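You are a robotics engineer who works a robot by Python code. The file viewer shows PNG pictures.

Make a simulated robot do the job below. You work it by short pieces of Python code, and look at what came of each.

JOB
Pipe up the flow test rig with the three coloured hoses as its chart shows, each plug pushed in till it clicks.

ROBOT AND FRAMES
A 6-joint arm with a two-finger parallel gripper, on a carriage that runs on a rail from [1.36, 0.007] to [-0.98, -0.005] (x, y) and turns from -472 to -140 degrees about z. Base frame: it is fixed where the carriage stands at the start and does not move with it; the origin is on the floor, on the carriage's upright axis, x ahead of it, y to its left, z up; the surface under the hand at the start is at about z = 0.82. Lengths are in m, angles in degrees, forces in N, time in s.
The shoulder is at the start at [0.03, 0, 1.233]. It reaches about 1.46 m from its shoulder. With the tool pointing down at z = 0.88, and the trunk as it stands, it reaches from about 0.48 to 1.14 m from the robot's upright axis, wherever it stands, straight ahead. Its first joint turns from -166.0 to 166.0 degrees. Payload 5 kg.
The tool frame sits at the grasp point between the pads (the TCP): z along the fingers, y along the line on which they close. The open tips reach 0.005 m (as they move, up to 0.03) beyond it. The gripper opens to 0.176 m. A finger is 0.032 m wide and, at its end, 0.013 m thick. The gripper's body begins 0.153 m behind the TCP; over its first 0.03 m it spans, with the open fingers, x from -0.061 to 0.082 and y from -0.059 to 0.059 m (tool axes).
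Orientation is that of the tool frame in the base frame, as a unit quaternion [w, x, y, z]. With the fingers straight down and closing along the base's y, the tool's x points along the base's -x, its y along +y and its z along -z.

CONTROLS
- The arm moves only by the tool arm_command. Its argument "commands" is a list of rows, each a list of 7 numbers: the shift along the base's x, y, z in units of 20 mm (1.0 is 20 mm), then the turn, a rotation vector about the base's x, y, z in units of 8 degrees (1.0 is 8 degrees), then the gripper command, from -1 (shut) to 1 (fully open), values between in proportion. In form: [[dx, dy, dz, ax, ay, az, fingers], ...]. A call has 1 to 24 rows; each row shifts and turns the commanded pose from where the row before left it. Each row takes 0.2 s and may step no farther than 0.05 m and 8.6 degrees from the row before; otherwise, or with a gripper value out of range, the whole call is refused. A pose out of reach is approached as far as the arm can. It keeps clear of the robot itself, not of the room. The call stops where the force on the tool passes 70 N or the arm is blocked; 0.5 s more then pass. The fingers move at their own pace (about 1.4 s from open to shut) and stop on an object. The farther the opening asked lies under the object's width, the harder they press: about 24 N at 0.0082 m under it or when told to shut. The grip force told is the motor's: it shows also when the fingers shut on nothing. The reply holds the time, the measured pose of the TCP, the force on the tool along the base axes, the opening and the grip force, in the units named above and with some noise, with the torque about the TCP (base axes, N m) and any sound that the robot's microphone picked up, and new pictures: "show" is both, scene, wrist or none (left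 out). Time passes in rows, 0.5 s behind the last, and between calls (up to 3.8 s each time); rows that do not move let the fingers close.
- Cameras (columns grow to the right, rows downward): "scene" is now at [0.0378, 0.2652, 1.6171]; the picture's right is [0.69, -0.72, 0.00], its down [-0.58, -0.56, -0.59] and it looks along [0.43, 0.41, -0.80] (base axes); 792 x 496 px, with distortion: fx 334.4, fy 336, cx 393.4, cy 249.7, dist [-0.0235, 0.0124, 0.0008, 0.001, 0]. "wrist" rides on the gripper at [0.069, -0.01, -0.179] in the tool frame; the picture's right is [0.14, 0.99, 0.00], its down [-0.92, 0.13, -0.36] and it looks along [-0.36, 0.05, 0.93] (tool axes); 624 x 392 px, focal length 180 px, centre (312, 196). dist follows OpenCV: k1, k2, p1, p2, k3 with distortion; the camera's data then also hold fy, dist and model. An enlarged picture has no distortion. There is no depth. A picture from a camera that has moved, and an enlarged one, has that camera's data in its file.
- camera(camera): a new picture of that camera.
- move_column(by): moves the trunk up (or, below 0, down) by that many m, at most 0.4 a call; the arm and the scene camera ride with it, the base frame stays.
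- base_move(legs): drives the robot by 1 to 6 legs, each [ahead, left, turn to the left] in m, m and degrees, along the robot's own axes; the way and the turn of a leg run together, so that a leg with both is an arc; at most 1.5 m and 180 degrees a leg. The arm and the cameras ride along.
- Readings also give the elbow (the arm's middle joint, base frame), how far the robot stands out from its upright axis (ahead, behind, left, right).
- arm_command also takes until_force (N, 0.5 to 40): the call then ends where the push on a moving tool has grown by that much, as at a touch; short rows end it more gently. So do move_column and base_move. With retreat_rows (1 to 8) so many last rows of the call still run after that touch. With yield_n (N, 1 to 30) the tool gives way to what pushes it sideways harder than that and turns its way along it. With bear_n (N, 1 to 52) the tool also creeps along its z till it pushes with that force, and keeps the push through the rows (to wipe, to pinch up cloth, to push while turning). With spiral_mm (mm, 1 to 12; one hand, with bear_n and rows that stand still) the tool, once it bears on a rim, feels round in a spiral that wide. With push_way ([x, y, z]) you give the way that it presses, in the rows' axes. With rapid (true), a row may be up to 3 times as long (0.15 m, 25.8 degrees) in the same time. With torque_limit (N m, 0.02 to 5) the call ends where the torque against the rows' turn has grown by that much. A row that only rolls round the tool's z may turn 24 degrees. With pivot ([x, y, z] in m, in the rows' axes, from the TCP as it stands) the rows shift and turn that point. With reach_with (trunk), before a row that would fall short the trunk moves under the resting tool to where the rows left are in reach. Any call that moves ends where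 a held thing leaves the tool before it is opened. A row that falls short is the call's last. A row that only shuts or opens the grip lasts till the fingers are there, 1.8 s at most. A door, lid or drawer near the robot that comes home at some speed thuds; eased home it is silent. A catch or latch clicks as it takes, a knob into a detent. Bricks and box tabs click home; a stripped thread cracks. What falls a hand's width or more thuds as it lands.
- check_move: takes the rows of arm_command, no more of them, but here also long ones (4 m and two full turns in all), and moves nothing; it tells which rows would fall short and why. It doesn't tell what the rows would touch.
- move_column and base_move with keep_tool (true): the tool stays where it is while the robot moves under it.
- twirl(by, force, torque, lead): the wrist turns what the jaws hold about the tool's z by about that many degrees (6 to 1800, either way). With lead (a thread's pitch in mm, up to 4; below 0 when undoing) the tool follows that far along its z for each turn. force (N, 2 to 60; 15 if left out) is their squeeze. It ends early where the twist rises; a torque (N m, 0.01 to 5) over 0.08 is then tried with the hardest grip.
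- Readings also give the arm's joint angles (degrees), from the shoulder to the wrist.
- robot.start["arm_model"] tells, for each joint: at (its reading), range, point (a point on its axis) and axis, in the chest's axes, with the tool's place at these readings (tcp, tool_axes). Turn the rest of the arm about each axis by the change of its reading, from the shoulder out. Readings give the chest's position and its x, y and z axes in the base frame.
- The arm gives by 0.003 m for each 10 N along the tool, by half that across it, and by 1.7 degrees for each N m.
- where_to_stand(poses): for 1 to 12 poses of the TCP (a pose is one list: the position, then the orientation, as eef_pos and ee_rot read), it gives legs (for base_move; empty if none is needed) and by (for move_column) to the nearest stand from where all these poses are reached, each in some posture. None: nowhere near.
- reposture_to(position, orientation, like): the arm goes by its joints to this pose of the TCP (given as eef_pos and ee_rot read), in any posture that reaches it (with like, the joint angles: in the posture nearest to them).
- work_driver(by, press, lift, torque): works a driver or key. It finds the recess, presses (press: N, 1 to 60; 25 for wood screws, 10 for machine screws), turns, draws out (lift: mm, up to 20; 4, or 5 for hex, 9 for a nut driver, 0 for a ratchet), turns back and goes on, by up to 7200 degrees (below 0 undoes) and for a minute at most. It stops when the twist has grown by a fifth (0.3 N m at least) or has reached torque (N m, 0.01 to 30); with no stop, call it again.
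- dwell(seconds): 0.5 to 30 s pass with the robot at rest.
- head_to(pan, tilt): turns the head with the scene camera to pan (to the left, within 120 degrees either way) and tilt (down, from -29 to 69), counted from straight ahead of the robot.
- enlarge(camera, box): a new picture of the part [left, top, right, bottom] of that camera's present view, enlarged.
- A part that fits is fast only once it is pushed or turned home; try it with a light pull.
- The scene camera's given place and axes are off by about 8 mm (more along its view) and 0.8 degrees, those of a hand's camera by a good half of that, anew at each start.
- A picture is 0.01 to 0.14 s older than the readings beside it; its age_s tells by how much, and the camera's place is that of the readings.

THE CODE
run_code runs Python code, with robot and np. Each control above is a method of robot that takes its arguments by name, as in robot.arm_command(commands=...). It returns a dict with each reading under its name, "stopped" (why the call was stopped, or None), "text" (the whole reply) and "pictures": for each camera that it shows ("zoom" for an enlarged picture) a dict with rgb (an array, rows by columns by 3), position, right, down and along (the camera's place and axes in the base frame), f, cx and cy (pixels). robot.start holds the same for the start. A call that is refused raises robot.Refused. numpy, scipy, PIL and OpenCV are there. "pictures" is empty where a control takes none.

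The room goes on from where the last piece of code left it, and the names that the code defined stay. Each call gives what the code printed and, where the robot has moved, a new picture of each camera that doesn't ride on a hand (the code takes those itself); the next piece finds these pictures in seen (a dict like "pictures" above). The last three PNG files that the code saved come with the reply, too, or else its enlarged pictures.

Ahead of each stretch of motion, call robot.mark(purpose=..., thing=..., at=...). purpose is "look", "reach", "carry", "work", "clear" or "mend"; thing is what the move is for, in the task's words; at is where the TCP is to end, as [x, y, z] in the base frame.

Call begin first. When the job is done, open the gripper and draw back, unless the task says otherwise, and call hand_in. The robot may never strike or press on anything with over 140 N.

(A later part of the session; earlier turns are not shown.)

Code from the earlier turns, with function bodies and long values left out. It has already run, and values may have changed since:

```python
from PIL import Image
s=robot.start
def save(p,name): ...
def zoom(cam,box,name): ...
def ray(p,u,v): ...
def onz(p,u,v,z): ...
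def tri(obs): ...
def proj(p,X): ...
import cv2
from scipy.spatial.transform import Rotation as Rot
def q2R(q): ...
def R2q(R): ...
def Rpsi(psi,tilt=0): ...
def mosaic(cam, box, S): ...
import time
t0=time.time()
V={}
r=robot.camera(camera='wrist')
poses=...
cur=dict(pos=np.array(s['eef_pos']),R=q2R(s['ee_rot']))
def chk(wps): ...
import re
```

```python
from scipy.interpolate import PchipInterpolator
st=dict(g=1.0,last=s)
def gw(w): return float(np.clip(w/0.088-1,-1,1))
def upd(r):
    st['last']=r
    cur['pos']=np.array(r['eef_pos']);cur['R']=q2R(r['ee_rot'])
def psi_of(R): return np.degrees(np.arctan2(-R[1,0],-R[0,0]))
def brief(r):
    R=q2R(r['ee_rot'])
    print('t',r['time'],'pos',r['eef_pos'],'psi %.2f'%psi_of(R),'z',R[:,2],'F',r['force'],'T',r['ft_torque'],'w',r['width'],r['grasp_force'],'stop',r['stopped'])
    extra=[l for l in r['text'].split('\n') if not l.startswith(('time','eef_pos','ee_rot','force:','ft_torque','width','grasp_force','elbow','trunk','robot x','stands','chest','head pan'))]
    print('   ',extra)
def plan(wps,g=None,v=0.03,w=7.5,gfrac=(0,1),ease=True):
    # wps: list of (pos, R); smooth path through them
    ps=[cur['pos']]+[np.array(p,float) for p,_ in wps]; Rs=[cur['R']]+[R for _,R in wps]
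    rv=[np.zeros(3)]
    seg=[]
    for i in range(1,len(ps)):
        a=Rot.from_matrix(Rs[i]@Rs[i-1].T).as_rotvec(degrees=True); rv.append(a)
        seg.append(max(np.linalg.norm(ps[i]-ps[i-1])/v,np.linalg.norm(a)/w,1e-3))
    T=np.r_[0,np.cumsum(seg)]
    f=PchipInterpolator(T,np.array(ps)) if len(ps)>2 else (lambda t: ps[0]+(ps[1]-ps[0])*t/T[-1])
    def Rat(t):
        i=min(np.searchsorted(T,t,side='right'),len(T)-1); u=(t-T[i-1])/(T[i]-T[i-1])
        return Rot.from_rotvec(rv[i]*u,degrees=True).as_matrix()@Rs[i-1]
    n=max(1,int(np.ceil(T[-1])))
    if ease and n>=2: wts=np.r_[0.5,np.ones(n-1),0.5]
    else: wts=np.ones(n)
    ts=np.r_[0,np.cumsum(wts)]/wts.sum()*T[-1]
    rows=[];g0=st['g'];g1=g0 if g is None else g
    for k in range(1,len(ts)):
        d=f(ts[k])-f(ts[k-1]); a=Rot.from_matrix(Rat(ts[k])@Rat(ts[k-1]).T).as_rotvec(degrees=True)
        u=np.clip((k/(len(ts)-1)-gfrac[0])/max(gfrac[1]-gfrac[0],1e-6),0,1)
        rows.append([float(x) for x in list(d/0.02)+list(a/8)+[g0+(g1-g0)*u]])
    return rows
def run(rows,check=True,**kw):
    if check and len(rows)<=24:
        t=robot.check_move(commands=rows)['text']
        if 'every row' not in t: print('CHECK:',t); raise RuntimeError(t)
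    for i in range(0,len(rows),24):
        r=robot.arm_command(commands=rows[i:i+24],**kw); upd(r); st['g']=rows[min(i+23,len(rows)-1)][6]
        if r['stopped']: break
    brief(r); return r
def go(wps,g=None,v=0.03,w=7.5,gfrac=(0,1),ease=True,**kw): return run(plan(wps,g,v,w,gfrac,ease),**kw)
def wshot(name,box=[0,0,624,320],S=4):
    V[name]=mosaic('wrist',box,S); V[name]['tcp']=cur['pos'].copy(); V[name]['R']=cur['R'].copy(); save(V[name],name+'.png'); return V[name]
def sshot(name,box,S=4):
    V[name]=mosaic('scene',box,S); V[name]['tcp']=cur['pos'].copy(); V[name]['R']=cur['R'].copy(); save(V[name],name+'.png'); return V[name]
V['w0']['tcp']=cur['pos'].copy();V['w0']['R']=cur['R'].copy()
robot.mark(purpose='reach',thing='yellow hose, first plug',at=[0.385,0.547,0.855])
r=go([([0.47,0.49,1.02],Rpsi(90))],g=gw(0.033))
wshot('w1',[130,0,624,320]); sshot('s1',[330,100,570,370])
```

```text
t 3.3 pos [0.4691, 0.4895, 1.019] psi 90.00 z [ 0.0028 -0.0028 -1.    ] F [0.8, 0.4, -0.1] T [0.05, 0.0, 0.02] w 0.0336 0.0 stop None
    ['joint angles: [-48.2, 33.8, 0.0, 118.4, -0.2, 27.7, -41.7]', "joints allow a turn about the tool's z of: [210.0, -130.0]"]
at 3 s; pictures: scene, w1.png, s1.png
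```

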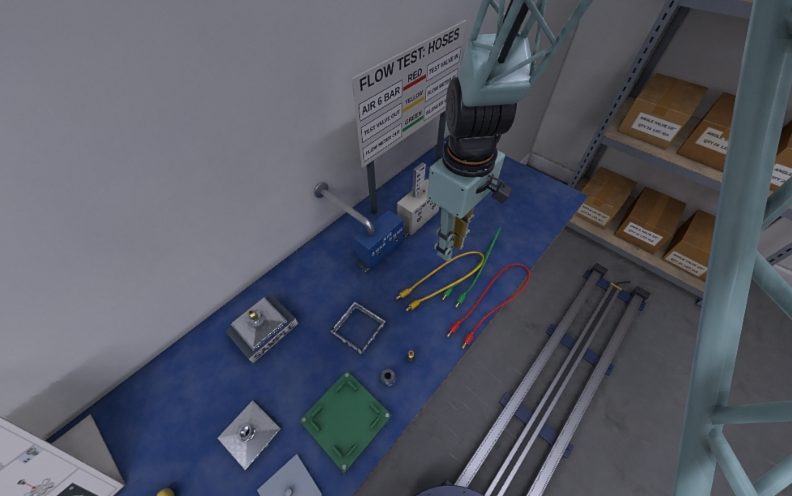

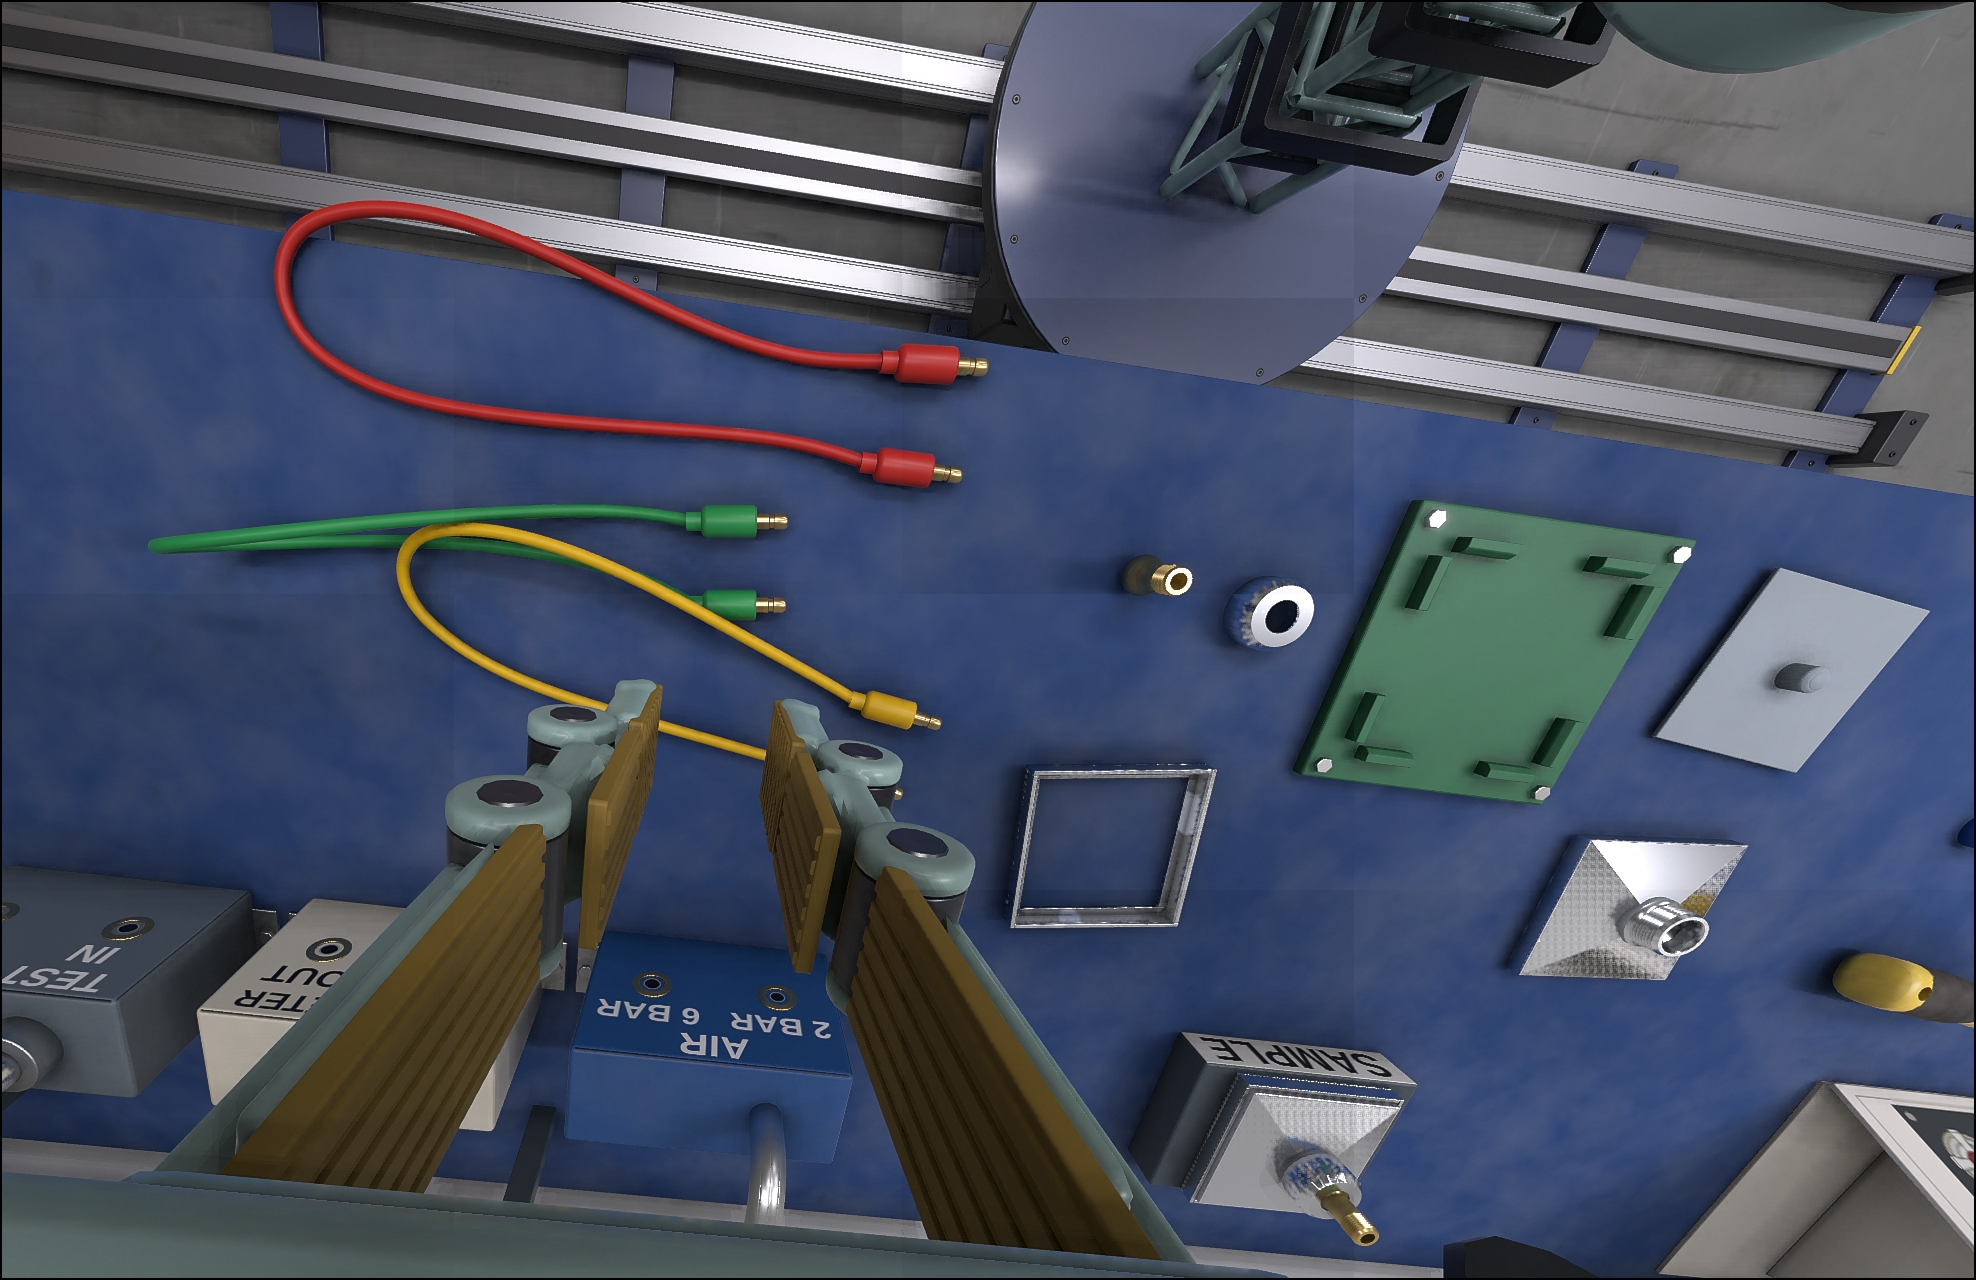

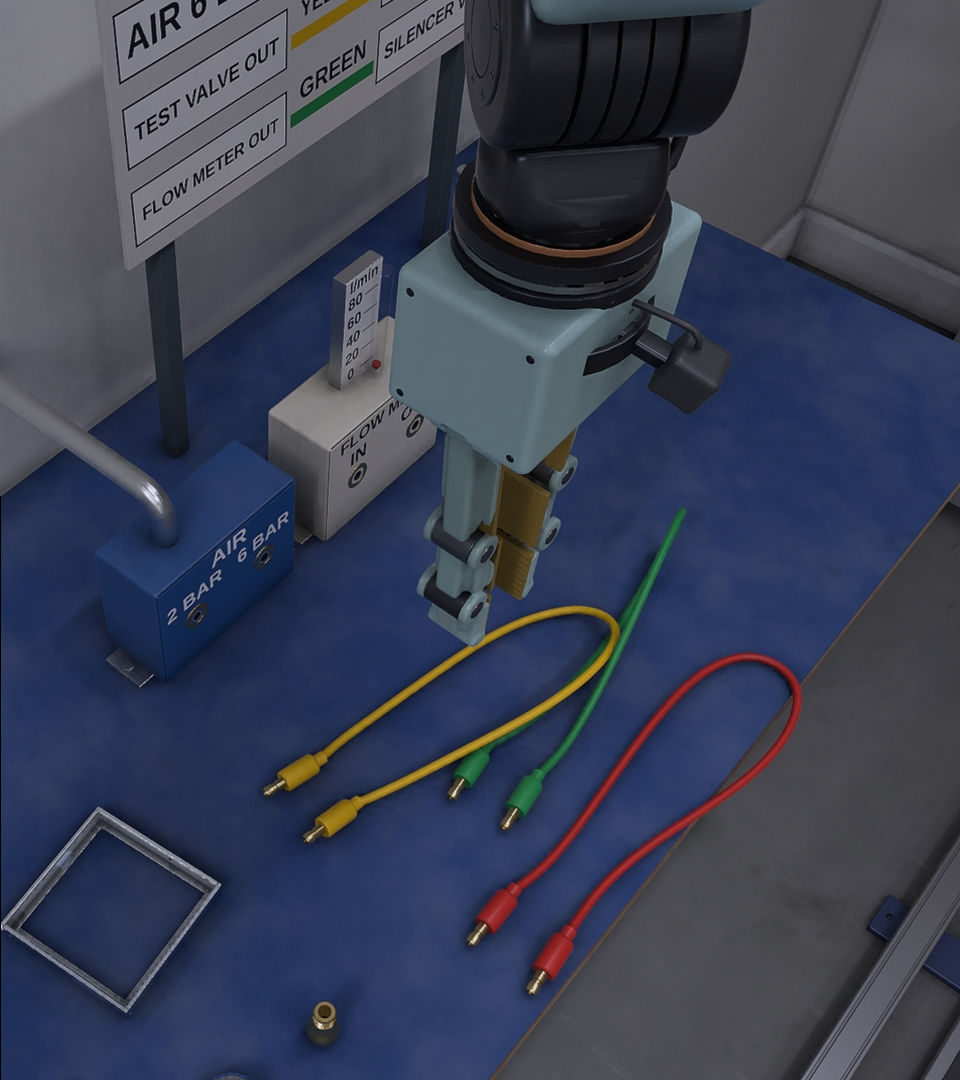

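```python
r=go([([0.388,0.547,0.93],Rpsi(168))])
wshot('w2',[0,0,624,320]); sshot('s2',[330,140,570,370])
```

```text
t 6.2 pos [0.3874, 0.5486, 0.9308] psi 168.18 z [-0.001  -0.0099 -1.    ] F [0.2, -0.1, 0.6] T [0.0, -0.01, 0.01] w 0.0336 0.0 stop None
    ['joint angles: [-57.0, 41.1, 0.0, 119.8, -0.8, 19.5, -110.4]', "joints allow a turn about the tool's z of: [280.0, -60.0]"]
at 6 s; pictures: scene, s2.png
```

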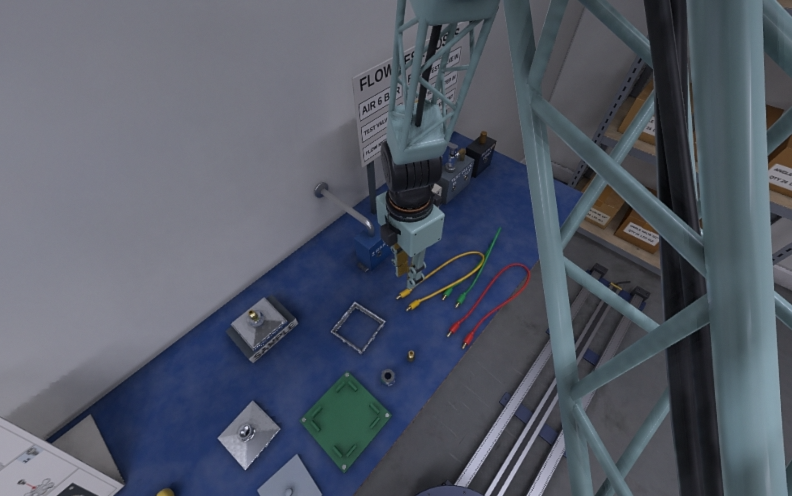

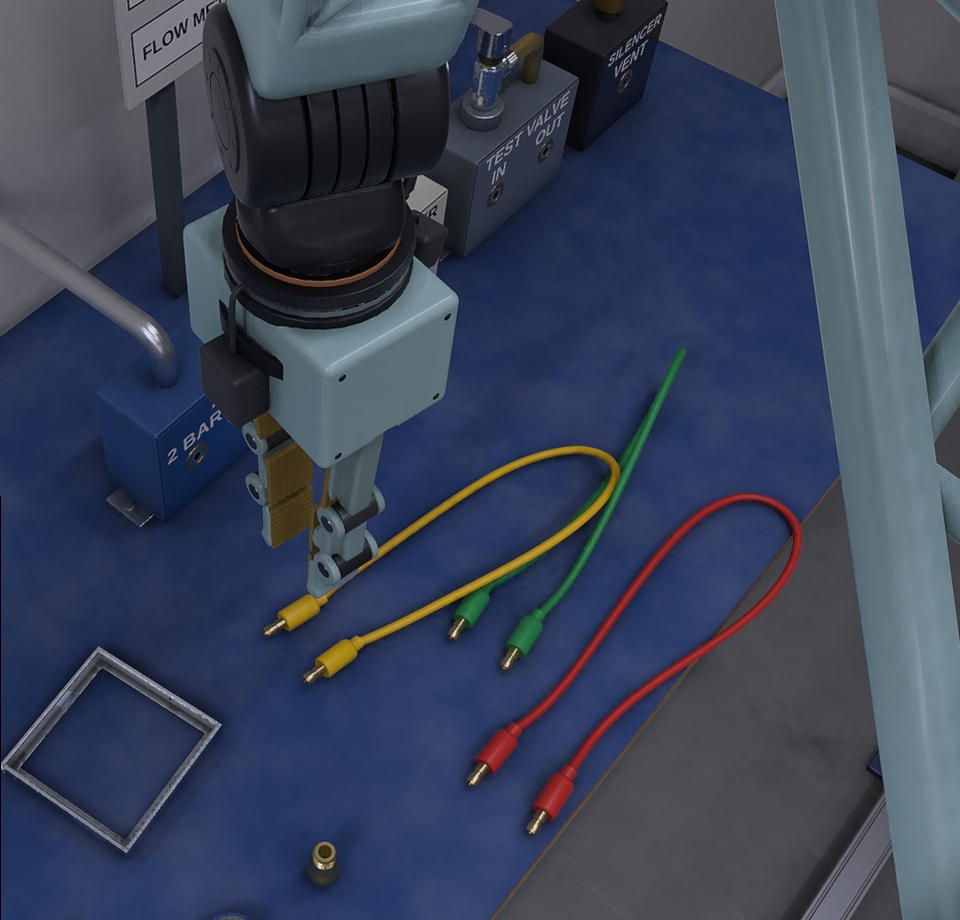

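View /workdir/runs/start0/w2.png

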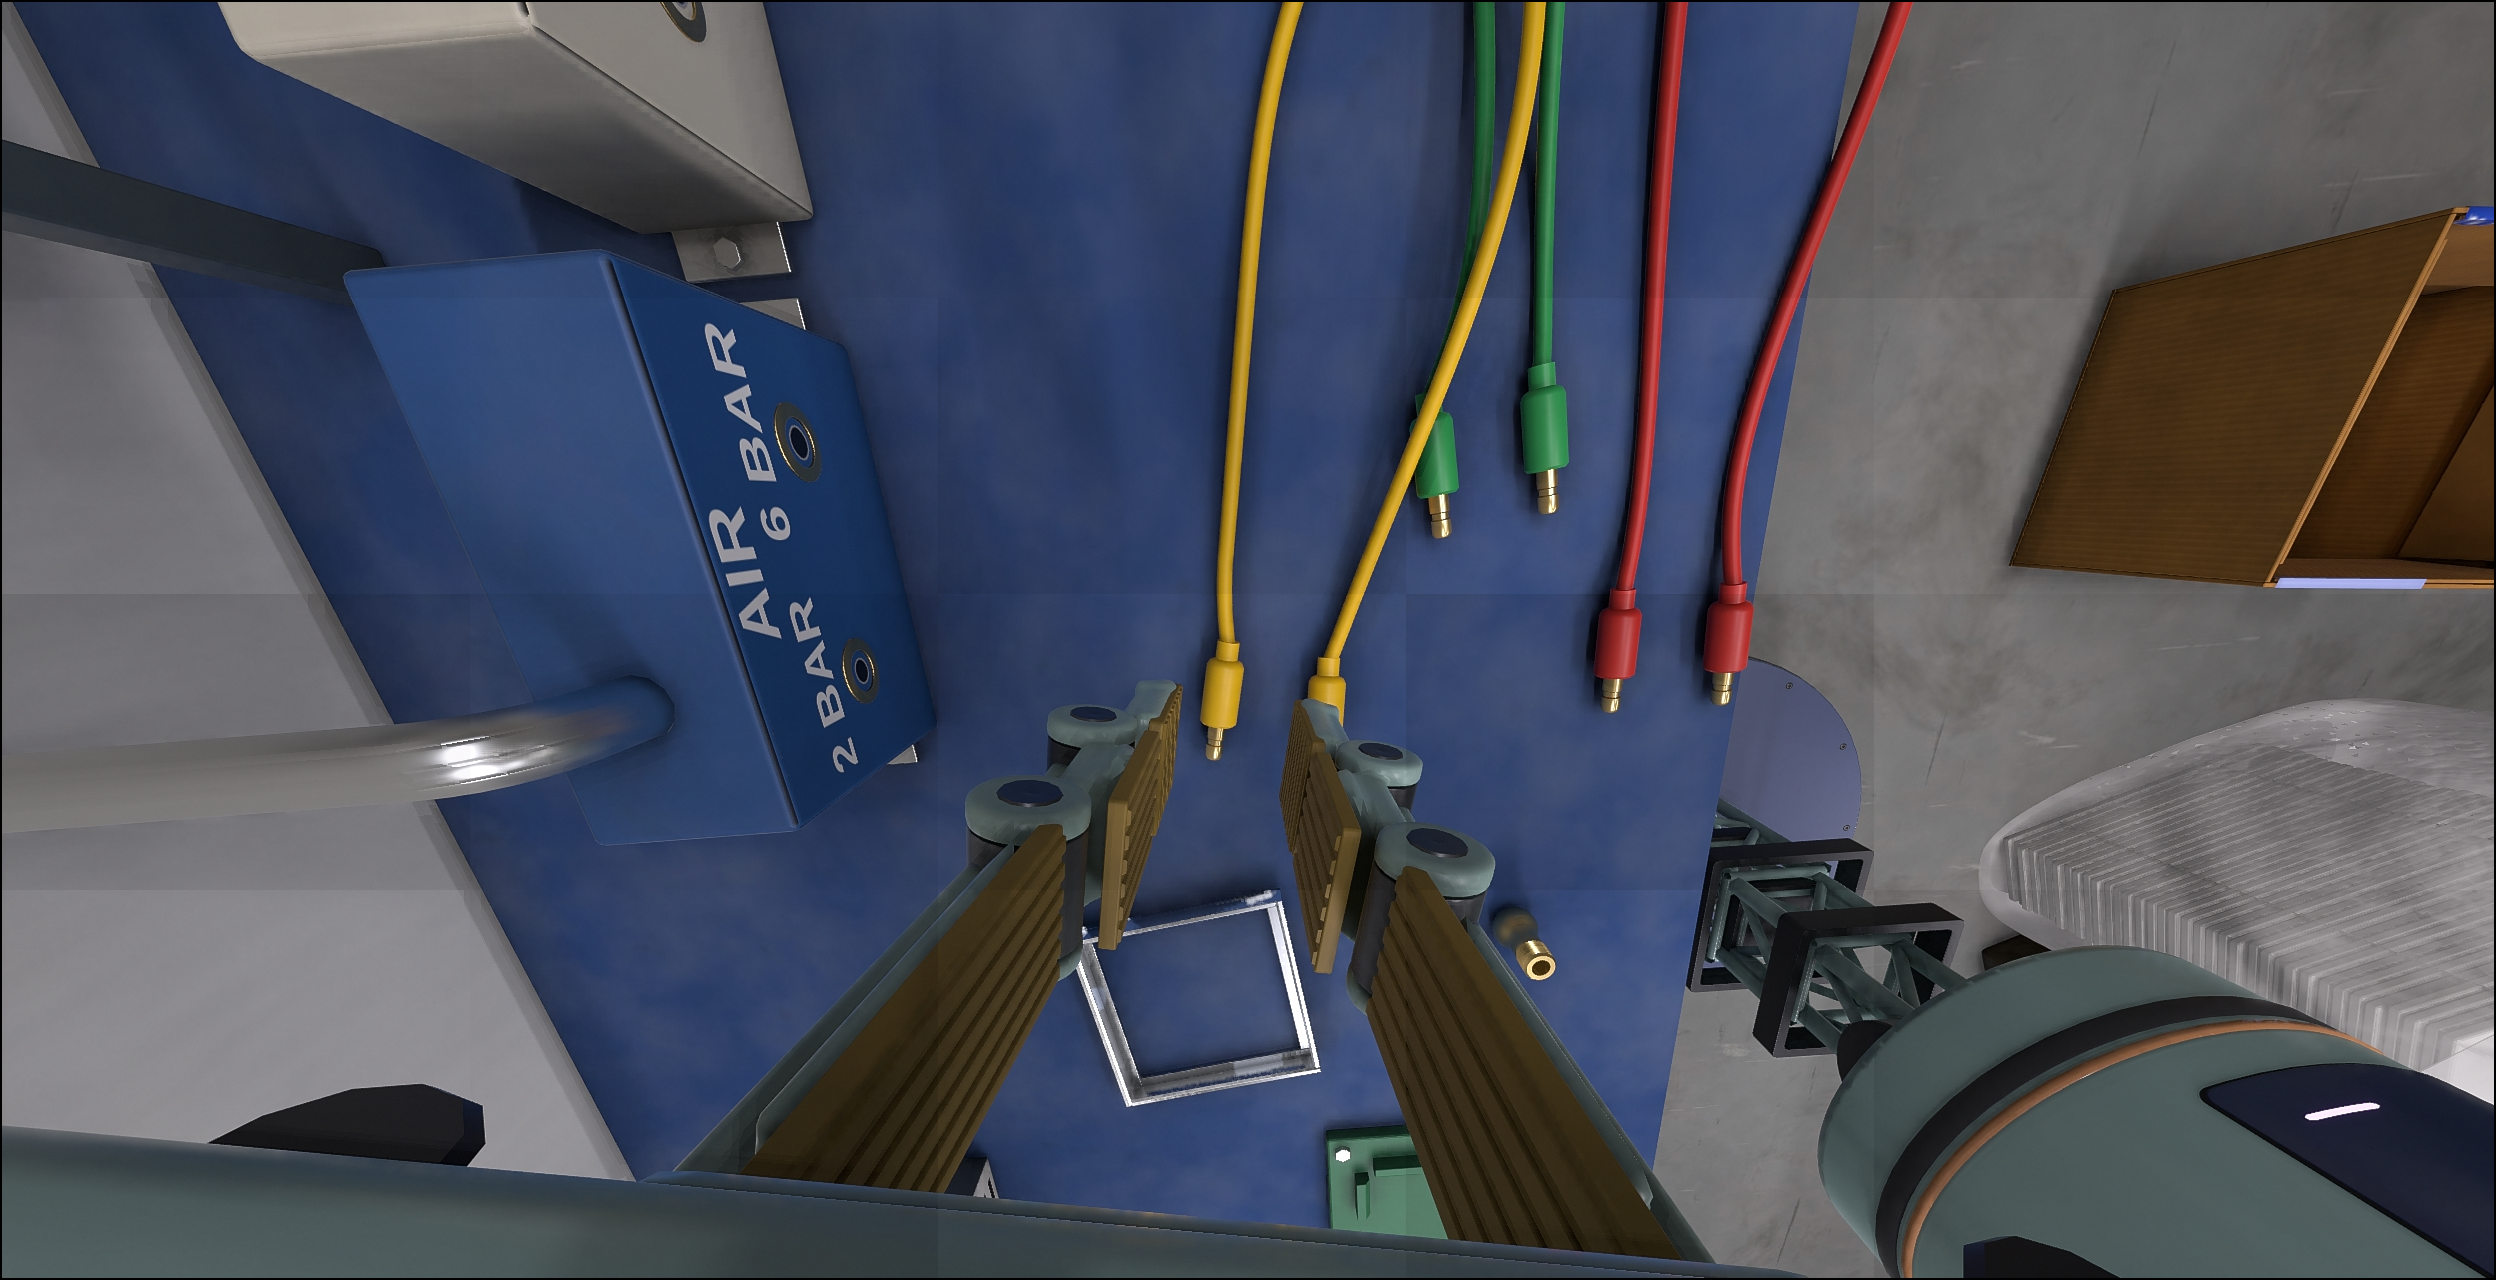

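```python
OBS={
'2bar':dict(s0=(717,1015),w0=(764,477),w1=(777,997),w2=(861,670)),
'6bar':dict(s0=(784,956),w0=(734,591),w1=(652,985),w2=(798,442)),
'fin':dict(s0=(878,876),w0=(694,740)),
'fout':dict(s0=(935,825),w0=(670,829),w1=(329,949)),
'vin':dict(s0=(1017,753),w0=(639,946),w1=(128,928)),
'vout':dict(s0=(1065,709),w0=(621,1017)),
'sil':dict(s0=(1145,640),w0=(592,1122)),
'nip':dict(s0=(844,1413),w0=(405,122),w1=(1178,580),w2=(1541,966)),
'bolt':dict(s0=(586,1498),w1=(1438,518),w2=(1342,1155)),
'fr1':dict(s0=(620,1208),w0=(742,226),w1=(1012,927)),
'fr2':dict(s0=(741,1286),w0=(580,227),w1=(1028,772),w2=(1282,902)),
'fr3':dict(s0=(648,1412),w0=(588,12),w1=(1216,769),w2=(1319,1071)),
'fr4':dict(s0=(521,1327),w0=(767,10),w1=(1177,926),w2=(1129,1105)),
'c1':dict(s0=(657,646),w0=(1164,753)),
'c2':dict(s0=(651,594),w0=(1261,786)),
'c3':dict(s0=(648,569),w0=(1310,803)),
'c4':dict(s0=(643,511),w0=(1456,853)),
'c5':dict(s0=(640,483),w0=(1531,880)),
'samp':dict(s0=(201,1248),w1=(1366,1238)),
'ring':dict(s0=(750,1502),w1=(1283,616)),
}
def sheet(items,name,h=14,k=6,cols=10):
    tiles=[]
    for lab,vn,(u,v) in items:
        M=np.array([[k,0,k*h-k*u],[0,k,k*h-k*v]],float)
        t=cv2.warpAffine(V[vn]['rgb'],M,(2*h*k,2*h*k),flags=cv2.INTER_CUBIC)
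        t=np.clip(t.astype(float)*1.3,0,255).astype(np.uint8).copy()
        cv2.drawMarker(t,(k*h,k*h),(255,0,255),cv2.MARKER_CROSS,10,1)
        cv2.putText(t,lab+' '+vn,(2,12),cv2.FONT_HERSHEY_SIMPLEX,0.45,(0,255,0),1); tiles.append(t)
    while len(tiles)%cols: tiles.append(np.zeros_like(tiles[0]))
    Image.fromarray(np.vstack([np.hstack(tiles[i:i+cols]) for i in range(0,len(tiles),cols)])).save(name)
sheet([(k,vn,uv) for k,o in OBS.items() for vn,uv in o.items()],'sheet.png')
for n in ('w0','w1','w2'):
    p=V[n];R=p['R'];print(n,R.T@(p['position']-p['tcp']),R.T@p['along'],R.T@p['right'])
for n in ('s0','s1','s2'): print(V[n]['position'],V[n]['along'])
```

```text
w0 [ 0.0695 -0.0091 -0.1789] [-0.3574  0.0501  0.9326] [ 0.1369  0.9906 -0.0007]
w1 [ 0.0696 -0.0094 -0.1794] [-0.3601  0.0536  0.9313] [ 0.1399  0.9902 -0.0029]
w2 [ 0.069  -0.0078 -0.1779] [-0.3586  0.0487  0.9323] [0.138  0.9904 0.0013]
[0.0378 0.2652 1.6171] [ 0.4301  0.4109 -0.8038]
[0.0378 0.2649 1.6172] [ 0.4302  0.411  -0.8037]
[0.0378 0.265  1.6172] [ 0.4302  0.411  -0.8038]
at 6 s; pictures: sheet.png
```

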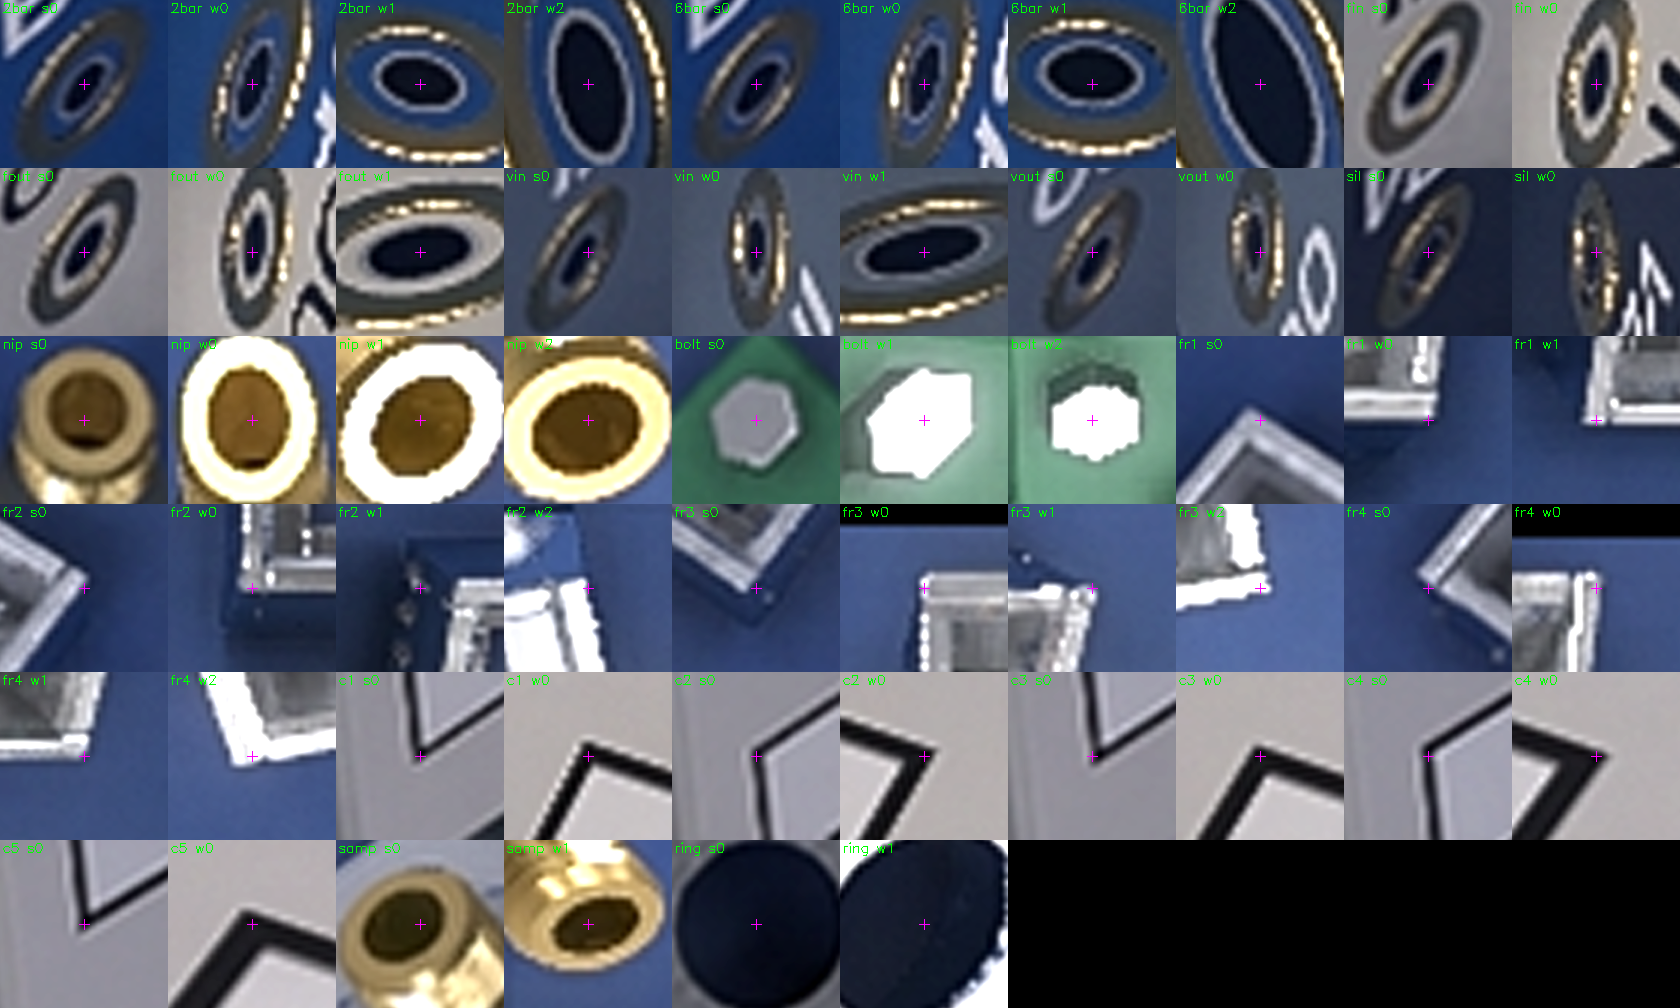

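```python
from scipy.optimize import least_squares
corr={('2bar','s0'):(-.3,0),('2bar','w1'):(0,-.5),('2bar','w2'):(.5,.5),('6bar','s0'):(.3,.3),('6bar','w0'):(.3,-.3),('6bar','w1'):(0,-1.4),('6bar','w2'):(.5,0),('fin','s0'):(-.7,-1),('fin','w0'):(.3,-.3),('fout','s0'):(0,-.5),('fout','w0'):(.5,-.3),('fout','w1'):(-.2,-.2),('vin','s0'):(-1.3,1),('vin','w0'):(.3,0),('vin','w1'):(0,-.5),('vout','s0'):(.3,.5),('sil','s0'):(-.7,.3),('sil','w0'):(-.3,.3),
('nip','s0'):(.6,-1.7),('nip','w0'):(-.5,-.3),('nip','w1'):(.2,1),('nip','w2'):(-.3,1.2),('bolt','s0'):(-.3,.7),('bolt','w1'):(-.3,.3),('bolt','w2'):(.5,.5),('samp','s0'):(-3,0),('samp','w1'):(1.2,0),('ring','s0'):(.7,0),('ring','w1'):(-1,.5),
('fr1','s0'):(0,-2),('fr1','w0'):(1.3,-.5),('fr1','w1'):(-2,.5),('fr2','s0'):(.5,-1.7),('fr2','w0'):(-2,0),('fr2','w1'):(.5,-1.5),('fr2','w2'):(-.5,-1.7),('fr3','s0'):(-.5,1),('fr3','w0'):(0,-2),('fr3','w1'):(.5,-.3),('fr3','w2'):(1.5,.5),('fr4','s0'):(-1.7,-2),('fr4','w0'):(.3,-2.3),('fr4','w1'):(.3,-.2),('fr4','w2'):(-3,1.7),
('c1','s0'):(-1,1),('c1','w0'):(-1,-2),('c2','s0'):(-.5,-1),('c2','w0'):(2.5,-1),('c3','s0'):(.3,1.7),('c3','w0'):(-.3,-1.7),('c4','s0'):(-1,-1.2),('c4','w0'):(2.5,0),('c5','s0'):(-.7,1.3),('c5','w0'):(-1.3,-2.3)}
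for (k,vn),d in corr.items(): OBS[k][vn]=tuple(np.array(OBS[k][vn])+d)
def camR(p):
    M=np.array([p['right'],p['down'],p['along']]).T; U,_,Wt=np.linalg.svd(M); return U@Wt
CAL={'wrist':np.zeros(6),'scene':np.zeros(6)}
def fixed(p,cal=None,extra=None):
    c=(CAL if cal is None else cal)[p['cam']].copy()
    if extra is not None: c=c+extra
    R=camR(p); q=dict(p); q['position']=p['position']+R@c[:3]; R2=R@Rot.from_rotvec(c[3:]).as_matrix()
    q['right'],q['down'],q['along']=R2.T; return q
def BA(OBS,slack=(0.0002,0.0004),verbose=True):
    keys=list(OBS); views=sorted({v for o in OBS.values() for v in o})
    X0=[tri([(fixed(V[vn]),*uv) for vn,uv in OBS[k].items()])[0] for k in keys]
    x0=np.r_[CAL['wrist'],CAL['scene'],np.zeros(6*len(views)),np.ravel(X0)]
    def res(x,det=False):
        cal={'wrist':x[:6],'scene':x[6:12]}; ex=x[12:12+6*len(views)].reshape(-1,6); X=x[12+6*len(views):].reshape(-1,3)
        C={vn:fixed(V[vn],cal,ex[i]) for i,vn in enumerate(views)}
        r=[];d={}
        for k,Xk in zip(keys,X):
            for vn,uv in OBS[k].items():
                e=proj(C[vn],Xk)-np.array(uv); r+=list(e/0.7); d[k,vn]=e
        r+=list(x[:3]/0.004)+list(x[3:6]/np.radians(0.45))+list(x[6:9]/0.008)+list(x[9:12]/np.radians(0.8))
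        r+=list((ex[:,:3]/slack[0]).ravel())+list((ex[:,3:]/slack[1]).ravel())
        return (d,dict(zip(keys,X)),ex) if det else np.array(r)
    o=least_squares(res,x0,loss='soft_l1',x_scale=0.001)
    d,X,ex=res(o.x,True)
    cov=np.linalg.inv(o.jac.T@o.jac); sd=np.sqrt(np.diag(cov))
    CAL['wrist']=o.x[:6];CAL['scene']=o.x[6:12]
    if verbose:
        print('rms',np.sqrt(np.mean([e@e for e in d.values()])),[(k,np.round(e,1)) for k,e in d.items() if np.linalg.norm(e)>1.8])
        for n,i in (('wrist',0),('scene',6)): print(n,o.x[i:i+3]*1e3,np.degrees(o.x[i+3:i+6]),'sd',sd[i:i+3]*1e3,np.degrees(sd[i+3:i+6]))
        for j,k in enumerate(keys): print(k,X[k],np.round(sd[12+6*len(views)+3*j:][:3]*1e3,1))
    return X
X=BA(OBS)
```

```text
rms 36.222136576975174 [(('bolt', 'w1'), array([-113.5,  246. ])), (('fr2', 'w1'), array([ 5.8, -0.2]))]
wrist [3.3475 0.8677 1.1483] [-0.0895  0.0367  0.7031] sd [0.846  1.5061 3.671 ] [0.0803 0.1555 0.2813]
scene [-0.0616  0.6624 -4.6243] [0.4158 0.2392 1.9169] sd [4.1456 4.9721 3.5032] [0.3053 0.2652 0.3334]
2bar [0.4123 0.6725 0.8642] [1.1 1.  4.4]
6bar [0.4828 0.6723 0.8643] [1.  1.1 4.4]
fin [0.588  0.6719 0.864 ] [1.4 1.5 4.8]
fout [0.6589 0.6718 0.8641] [1.6 1.8 4.8]
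vin [0.7633 0.6708 0.8653] [2.4 2.3 5. ]
vout [0.8346 0.6712 0.8651] [4.6 3.2 6.8]
sil [0.9425 0.6657 0.875 ] [8.4 4.3 8.9]
nip [0.2601 0.427  0.851 ] [0.8 1.  4.1]
bolt [0.1282 0.5116 0.8238] [1.3 1.7 4.3]
fr1 [0.2739 0.6343 0.826 ] [1.3 1.3 4.4]
fr2 [0.2872 0.5351 0.8247] [0.8 0.9 4.2]
fr3 [0.1877 0.5213 0.8249] [1.1 1.4 4.2]
fr4 [0.1738 0.6211 0.825 ] [1.4 1.5 4.3]
c1 [0.517  0.8156 1.0448] [1.7 2.8 4.8]
c2 [0.5165 0.815  1.0888] [1.6 3.1 4.8]
c3 [0.5167 0.815  1.1056] [1.6 3.2 4.8]
c4 [0.5167 0.8148 1.1492] [1.6 3.6 4.7]
c5 [0.5168 0.8149 1.1658] [1.6 3.7 4.7]
samp [0.0651 0.758  0.9129] [2.2 2.2 4.2]
ring [0.1896 0.4373 0.8309] [1.  1.4 4.1]
at 6 s; pictures: none, as the robot has not moved
```

```python
OBS['bolt']['w1']=(1324.5,765.5); OBS['fr2']['w1']=(1033.5,770.5)
X=BA(OBS)
def crop(vn,box,k,name,pts=(),gain=1.3):
    l,t,r_,b=box
    M=np.array([[k,0,-k*l],[0,k,-k*t]],float)
    im=cv2.warpAffine(V[vn]['rgb'],M,(int((r_-l)*k),int((b-t)*k)),flags=cv2.INTER_CUBIC)
    im=np.clip(im.astype(float)*gain,0,255).astype(np.uint8).copy()
    for u,v in pts: cv2.drawMarker(im,(int(round((u-l)*k)),int(round((v-t)*k))),(255,0,255),cv2.MARKER_CROSS,9,1)
    if name: Image.fromarray(im).save(name)
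    return im
crop('w2',[950,620,1510,900],3,'a.png',gain=1.5)
a=crop('s1',[400,440,600,660],4,None,gain=1.6); b=crop('s2',[220,420,420,640],4,None,gain=1.6)
Image.fromarray(np.hstack([a,b])).save('b.png')
```

```text
rms 0.42892997798817273 []
wrist [3.3206 0.798  1.0738] [-0.0999  0.0289  0.726 ] sd [0.819  1.4927 3.6397] [0.0782 0.1511 0.2787]
scene [-0.3047  0.6637 -4.3765] [0.4253 0.2592 1.9489] sd [4.1223 4.9202 3.4615] [0.3013 0.2638 0.3302]
2bar [0.4124 0.6724 0.8644] [1.1 1.  4.3]
6bar [0.4828 0.6722 0.8644] [1.  1.1 4.4]
fin [0.5881 0.6718 0.8642] [1.4 1.5 4.7]
fout [0.659  0.6717 0.8642] [1.6 1.8 4.7]
vin [0.7634 0.6706 0.8654] [2.4 2.3 5. ]
vout [0.8349 0.6711 0.865 ] [4.6 3.1 6.7]
sil [0.943  0.6656 0.8746] [8.4 4.3 8.9]
nip [0.2602 0.4271 0.8511] [0.8 1.  4. ]
bolt [0.1284 0.5122 0.8241] [1.2 1.7 4.1]
fr1 [0.274  0.6343 0.8262] [1.2 1.3 4.3]
fr2 [0.2872 0.5352 0.8248] [0.8 0.9 4.1]
fr3 [0.1878 0.5214 0.8251] [1.  1.4 4.2]
fr4 [0.174  0.6212 0.8252] [1.4 1.5 4.2]
c1 [0.5171 0.8154 1.0451] [1.7 2.8 4.8]
c2 [0.5166 0.8148 1.0891] [1.6 3.1 4.7]
c3 [0.5167 0.8147 1.1058] [1.6 3.2 4.7]
c4 [0.5168 0.8146 1.1494] [1.6 3.6 4.7]
c5 [0.5168 0.8146 1.166 ] [1.6 3.7 4.6]
samp [0.0654 0.7581 0.9131] [2.1 2.1 4.1]
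ring [0.1897 0.4375 0.8311] [1.  1.4 4.1]
at 6 s; pictures: a.png, b.png
```

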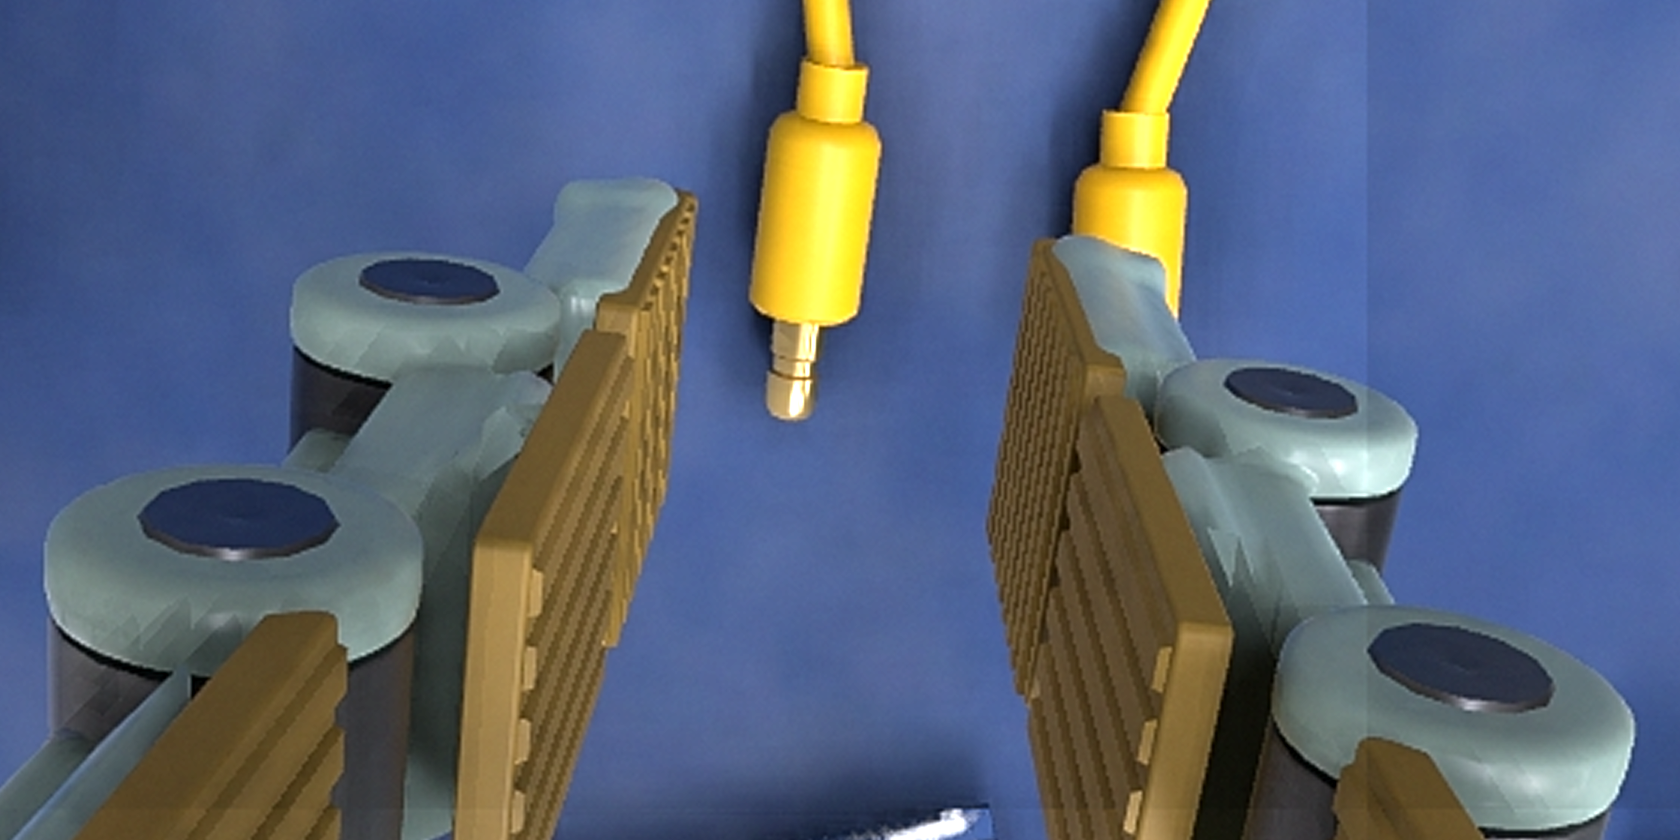

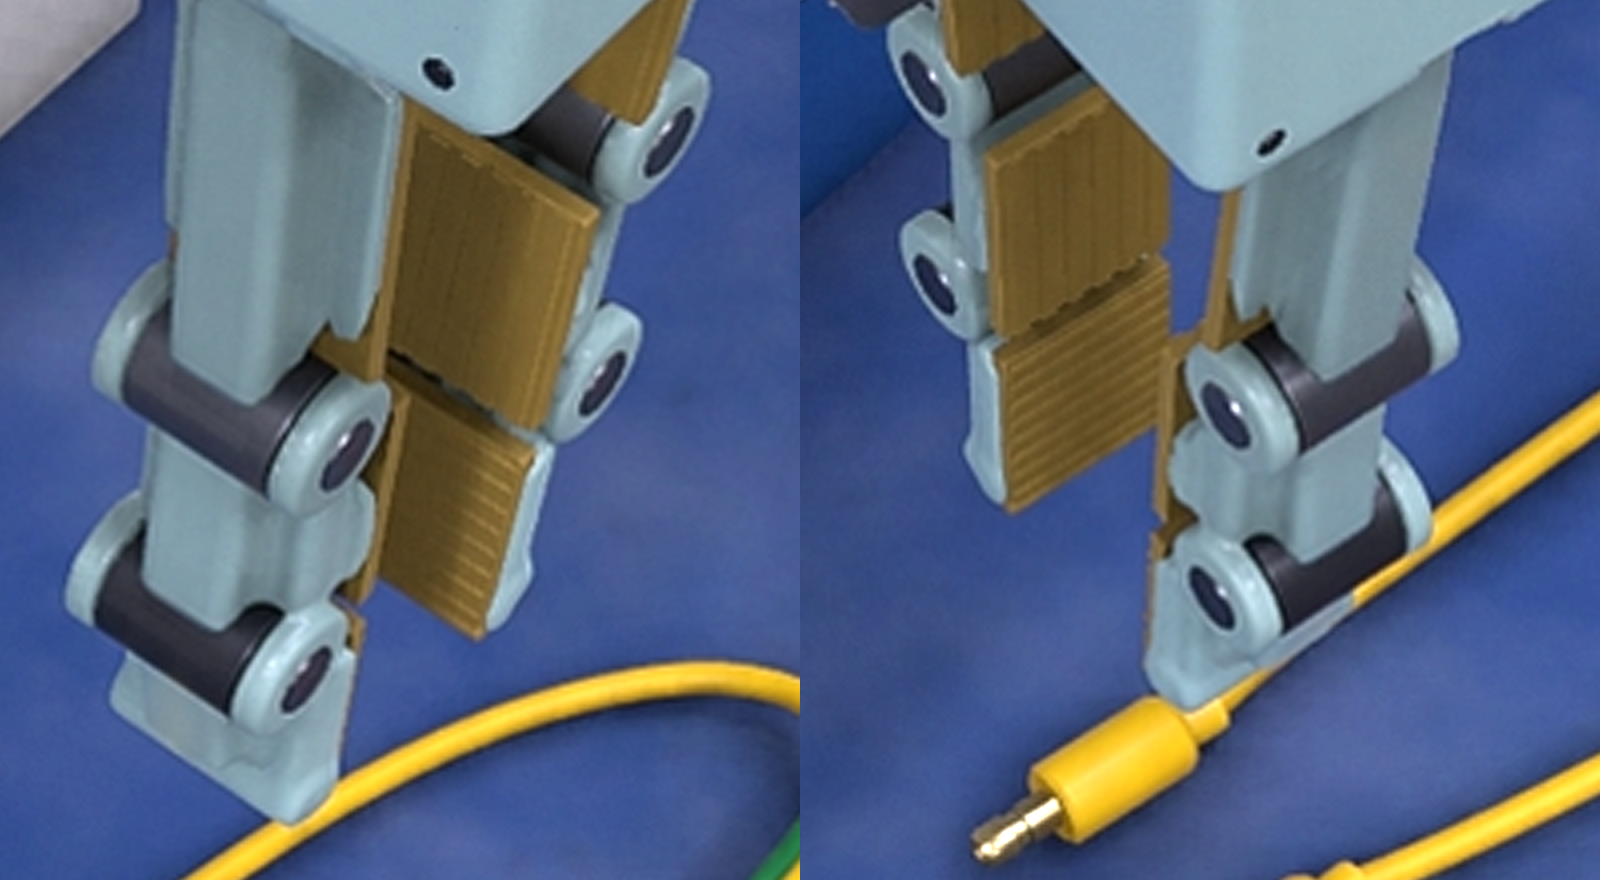

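```python
# nominal mount of the wrist camera, as mean of the readings
MO=np.mean([V[n]['R'].T@(V[n]['position']-V[n]['tcp']) for n in ('w0','w1','w2')],0)
MR=Rot.from_matrix([V[n]['R'].T@camR(V[n]) for n in ('w0','w1','w2')]).mean().as_matrix()
print(MO,MR)
def toolpose(p):
    R=camR(p)@MR.T; return p['position']-R@MO,R
def intool(p,t,R):
    q=dict(p); q['position']=R.T@(p['position']-t)
    for k in('right','down','along'): q[k]=R.T@p[k]
    return q
F=lambda n:fixed(V[n])
W=intool(F('w2'),*toolpose(V['w2'])); S1=intool(F('s1'),*toolpose(V['w1'])); S2=intool(F('s2'),*toolpose(V['w2']))
for k,o in {'-y dist':[(W,1093,713),(S1,550.75,535.75)],'-y prox':[(W,1029.3,791.3),(S1,567.25,474.25)],'+y dist':[(W,1380.3,750),(S1,476.75,609.5)],'+y prox':[(W,1436.7,841.3),(S1,487.25,553.75)],
 '-y tip +x':[(W,1181.7,685.7),(S1,520,600)],'-y tip -x':[(W,1171.7,780),(S2,273,548.25)]}.items():
    x,e=tri(o); print(k,x*1e3,np.round(np.array(e)*1e3,2))
for z in (0.027,0.03):
    print(z,[onz(W,*uv,z)*1e3 for uv in ((1181.7,685.7),(1171.7,780),(1295,701),(1279,796))])
# plug features
print('y2 tip',tri([(F('w2'),1213.5,757),(F('w0'),594,365),(F('s0'),786,1193)]))
print('y2 back',tri([(F('w2'),1228.5,644),(F('w0'),565,440),(F('s0'),845,1155)]))
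print('r1 tip',tri([(F('w2'),1720.5,701),(F('w1'),986,367),(F('w0'),267,327),(F('s0'),1052,1390)]))
print('r1 back',tri([(F('w2'),1734,585),(F('w1'),883,362),(F('w0'),271,409),(F('s0'),1091,1328)]))
print('g1 tip',tri([(F('w2'),1548,511),(F('w1'),786,522),(F('w0'),376,478),(F('s0'),1026,1226)]))
print('g1 back',tri([(F('w2'),1542,366),(F('w1'),687,521),(F('w0'),378,552),(F('s0'),1061,1173)]))
```

```text
[ 0.0694 -0.0088 -0.1787] [[ 0.1383 -0.9231 -0.3587]
 [ 0.9904  0.1286  0.0508]
 [-0.0008 -0.3623  0.9321]]
-y dist [ 17.9107 -35.6914  -8.3839] [1.08 1.08]
-y prox [ 18.2379 -36.5822 -60.182 ] [1.16 1.16]
+y dist [17.6369 35.1135 -9.522 ] [1.06 1.06]
+y prox [ 17.9069  36.4536 -60.1822] [1.45 1.45]
-y tip +x [ 16.5937 -17.5456  35.4755] [1.33 1.33]
-y tip -x [-15.3057 -17.8921  34.459 ] [0.29 0.29]
0.027 [array([ 17.352 , -16.9312,  27.    ]), array([-12.188 , -17.2121,  27.    ]), array([16.9604, 16.3416, 27.    ]), array([-13.3353,  15.9694,  27.    ])]
0.03 [array([ 16.6006, -17.1009,  30.    ]), array([-13.3717, -17.386 ,  30.    ]), array([16.2032, 16.6588, 30.    ]), array([-14.5358,  16.2811,  30.    ])]
y2 tip (array([0.357 , 0.5595, 0.8208]), [np.float64(0.0004989747798903884), np.float64(0.0006607539749389539), np.float64(0.00019719175487676943)])
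y2 back (array([0.404 , 0.5483, 0.8236]), [np.float64(0.00022808660236735577), np.float64(0.0006118195689201621), np.float64(0.0008392730268811536)])
r1 tip (array([0.363 , 0.3477, 0.8206]), [np.float64(0.0003986696764944016), np.float64(0.000487936011808897), np.float64(0.00012953477034234606), np.float64(0.0001462630524074726)])
r1 back (array([0.4104, 0.3524, 0.824 ]), [np.float64(0.00022538526926561993), np.float64(7.759105643840615e-05), np.float64(0.00048407905738115397), np.float64(0.0004075649275038384)])
g1 tip (array([0.4432, 0.4249, 0.8208]), [np.float64(5.654716042830456e-06), np.float64(0.0006530943673109039), np.float64(0.00010591063425385063), np.float64(0.0006086246078808422)])
g1 back (array([0.4914, 0.4306, 0.8209]), [np.float64(0.00011702160695505676), np.float64(0.0007674269666501974), np.float64(0.00017391234539138406), np.float64(0.0007118015309061041)])
at 6 s; pictures: none, as the robot has not moved
```

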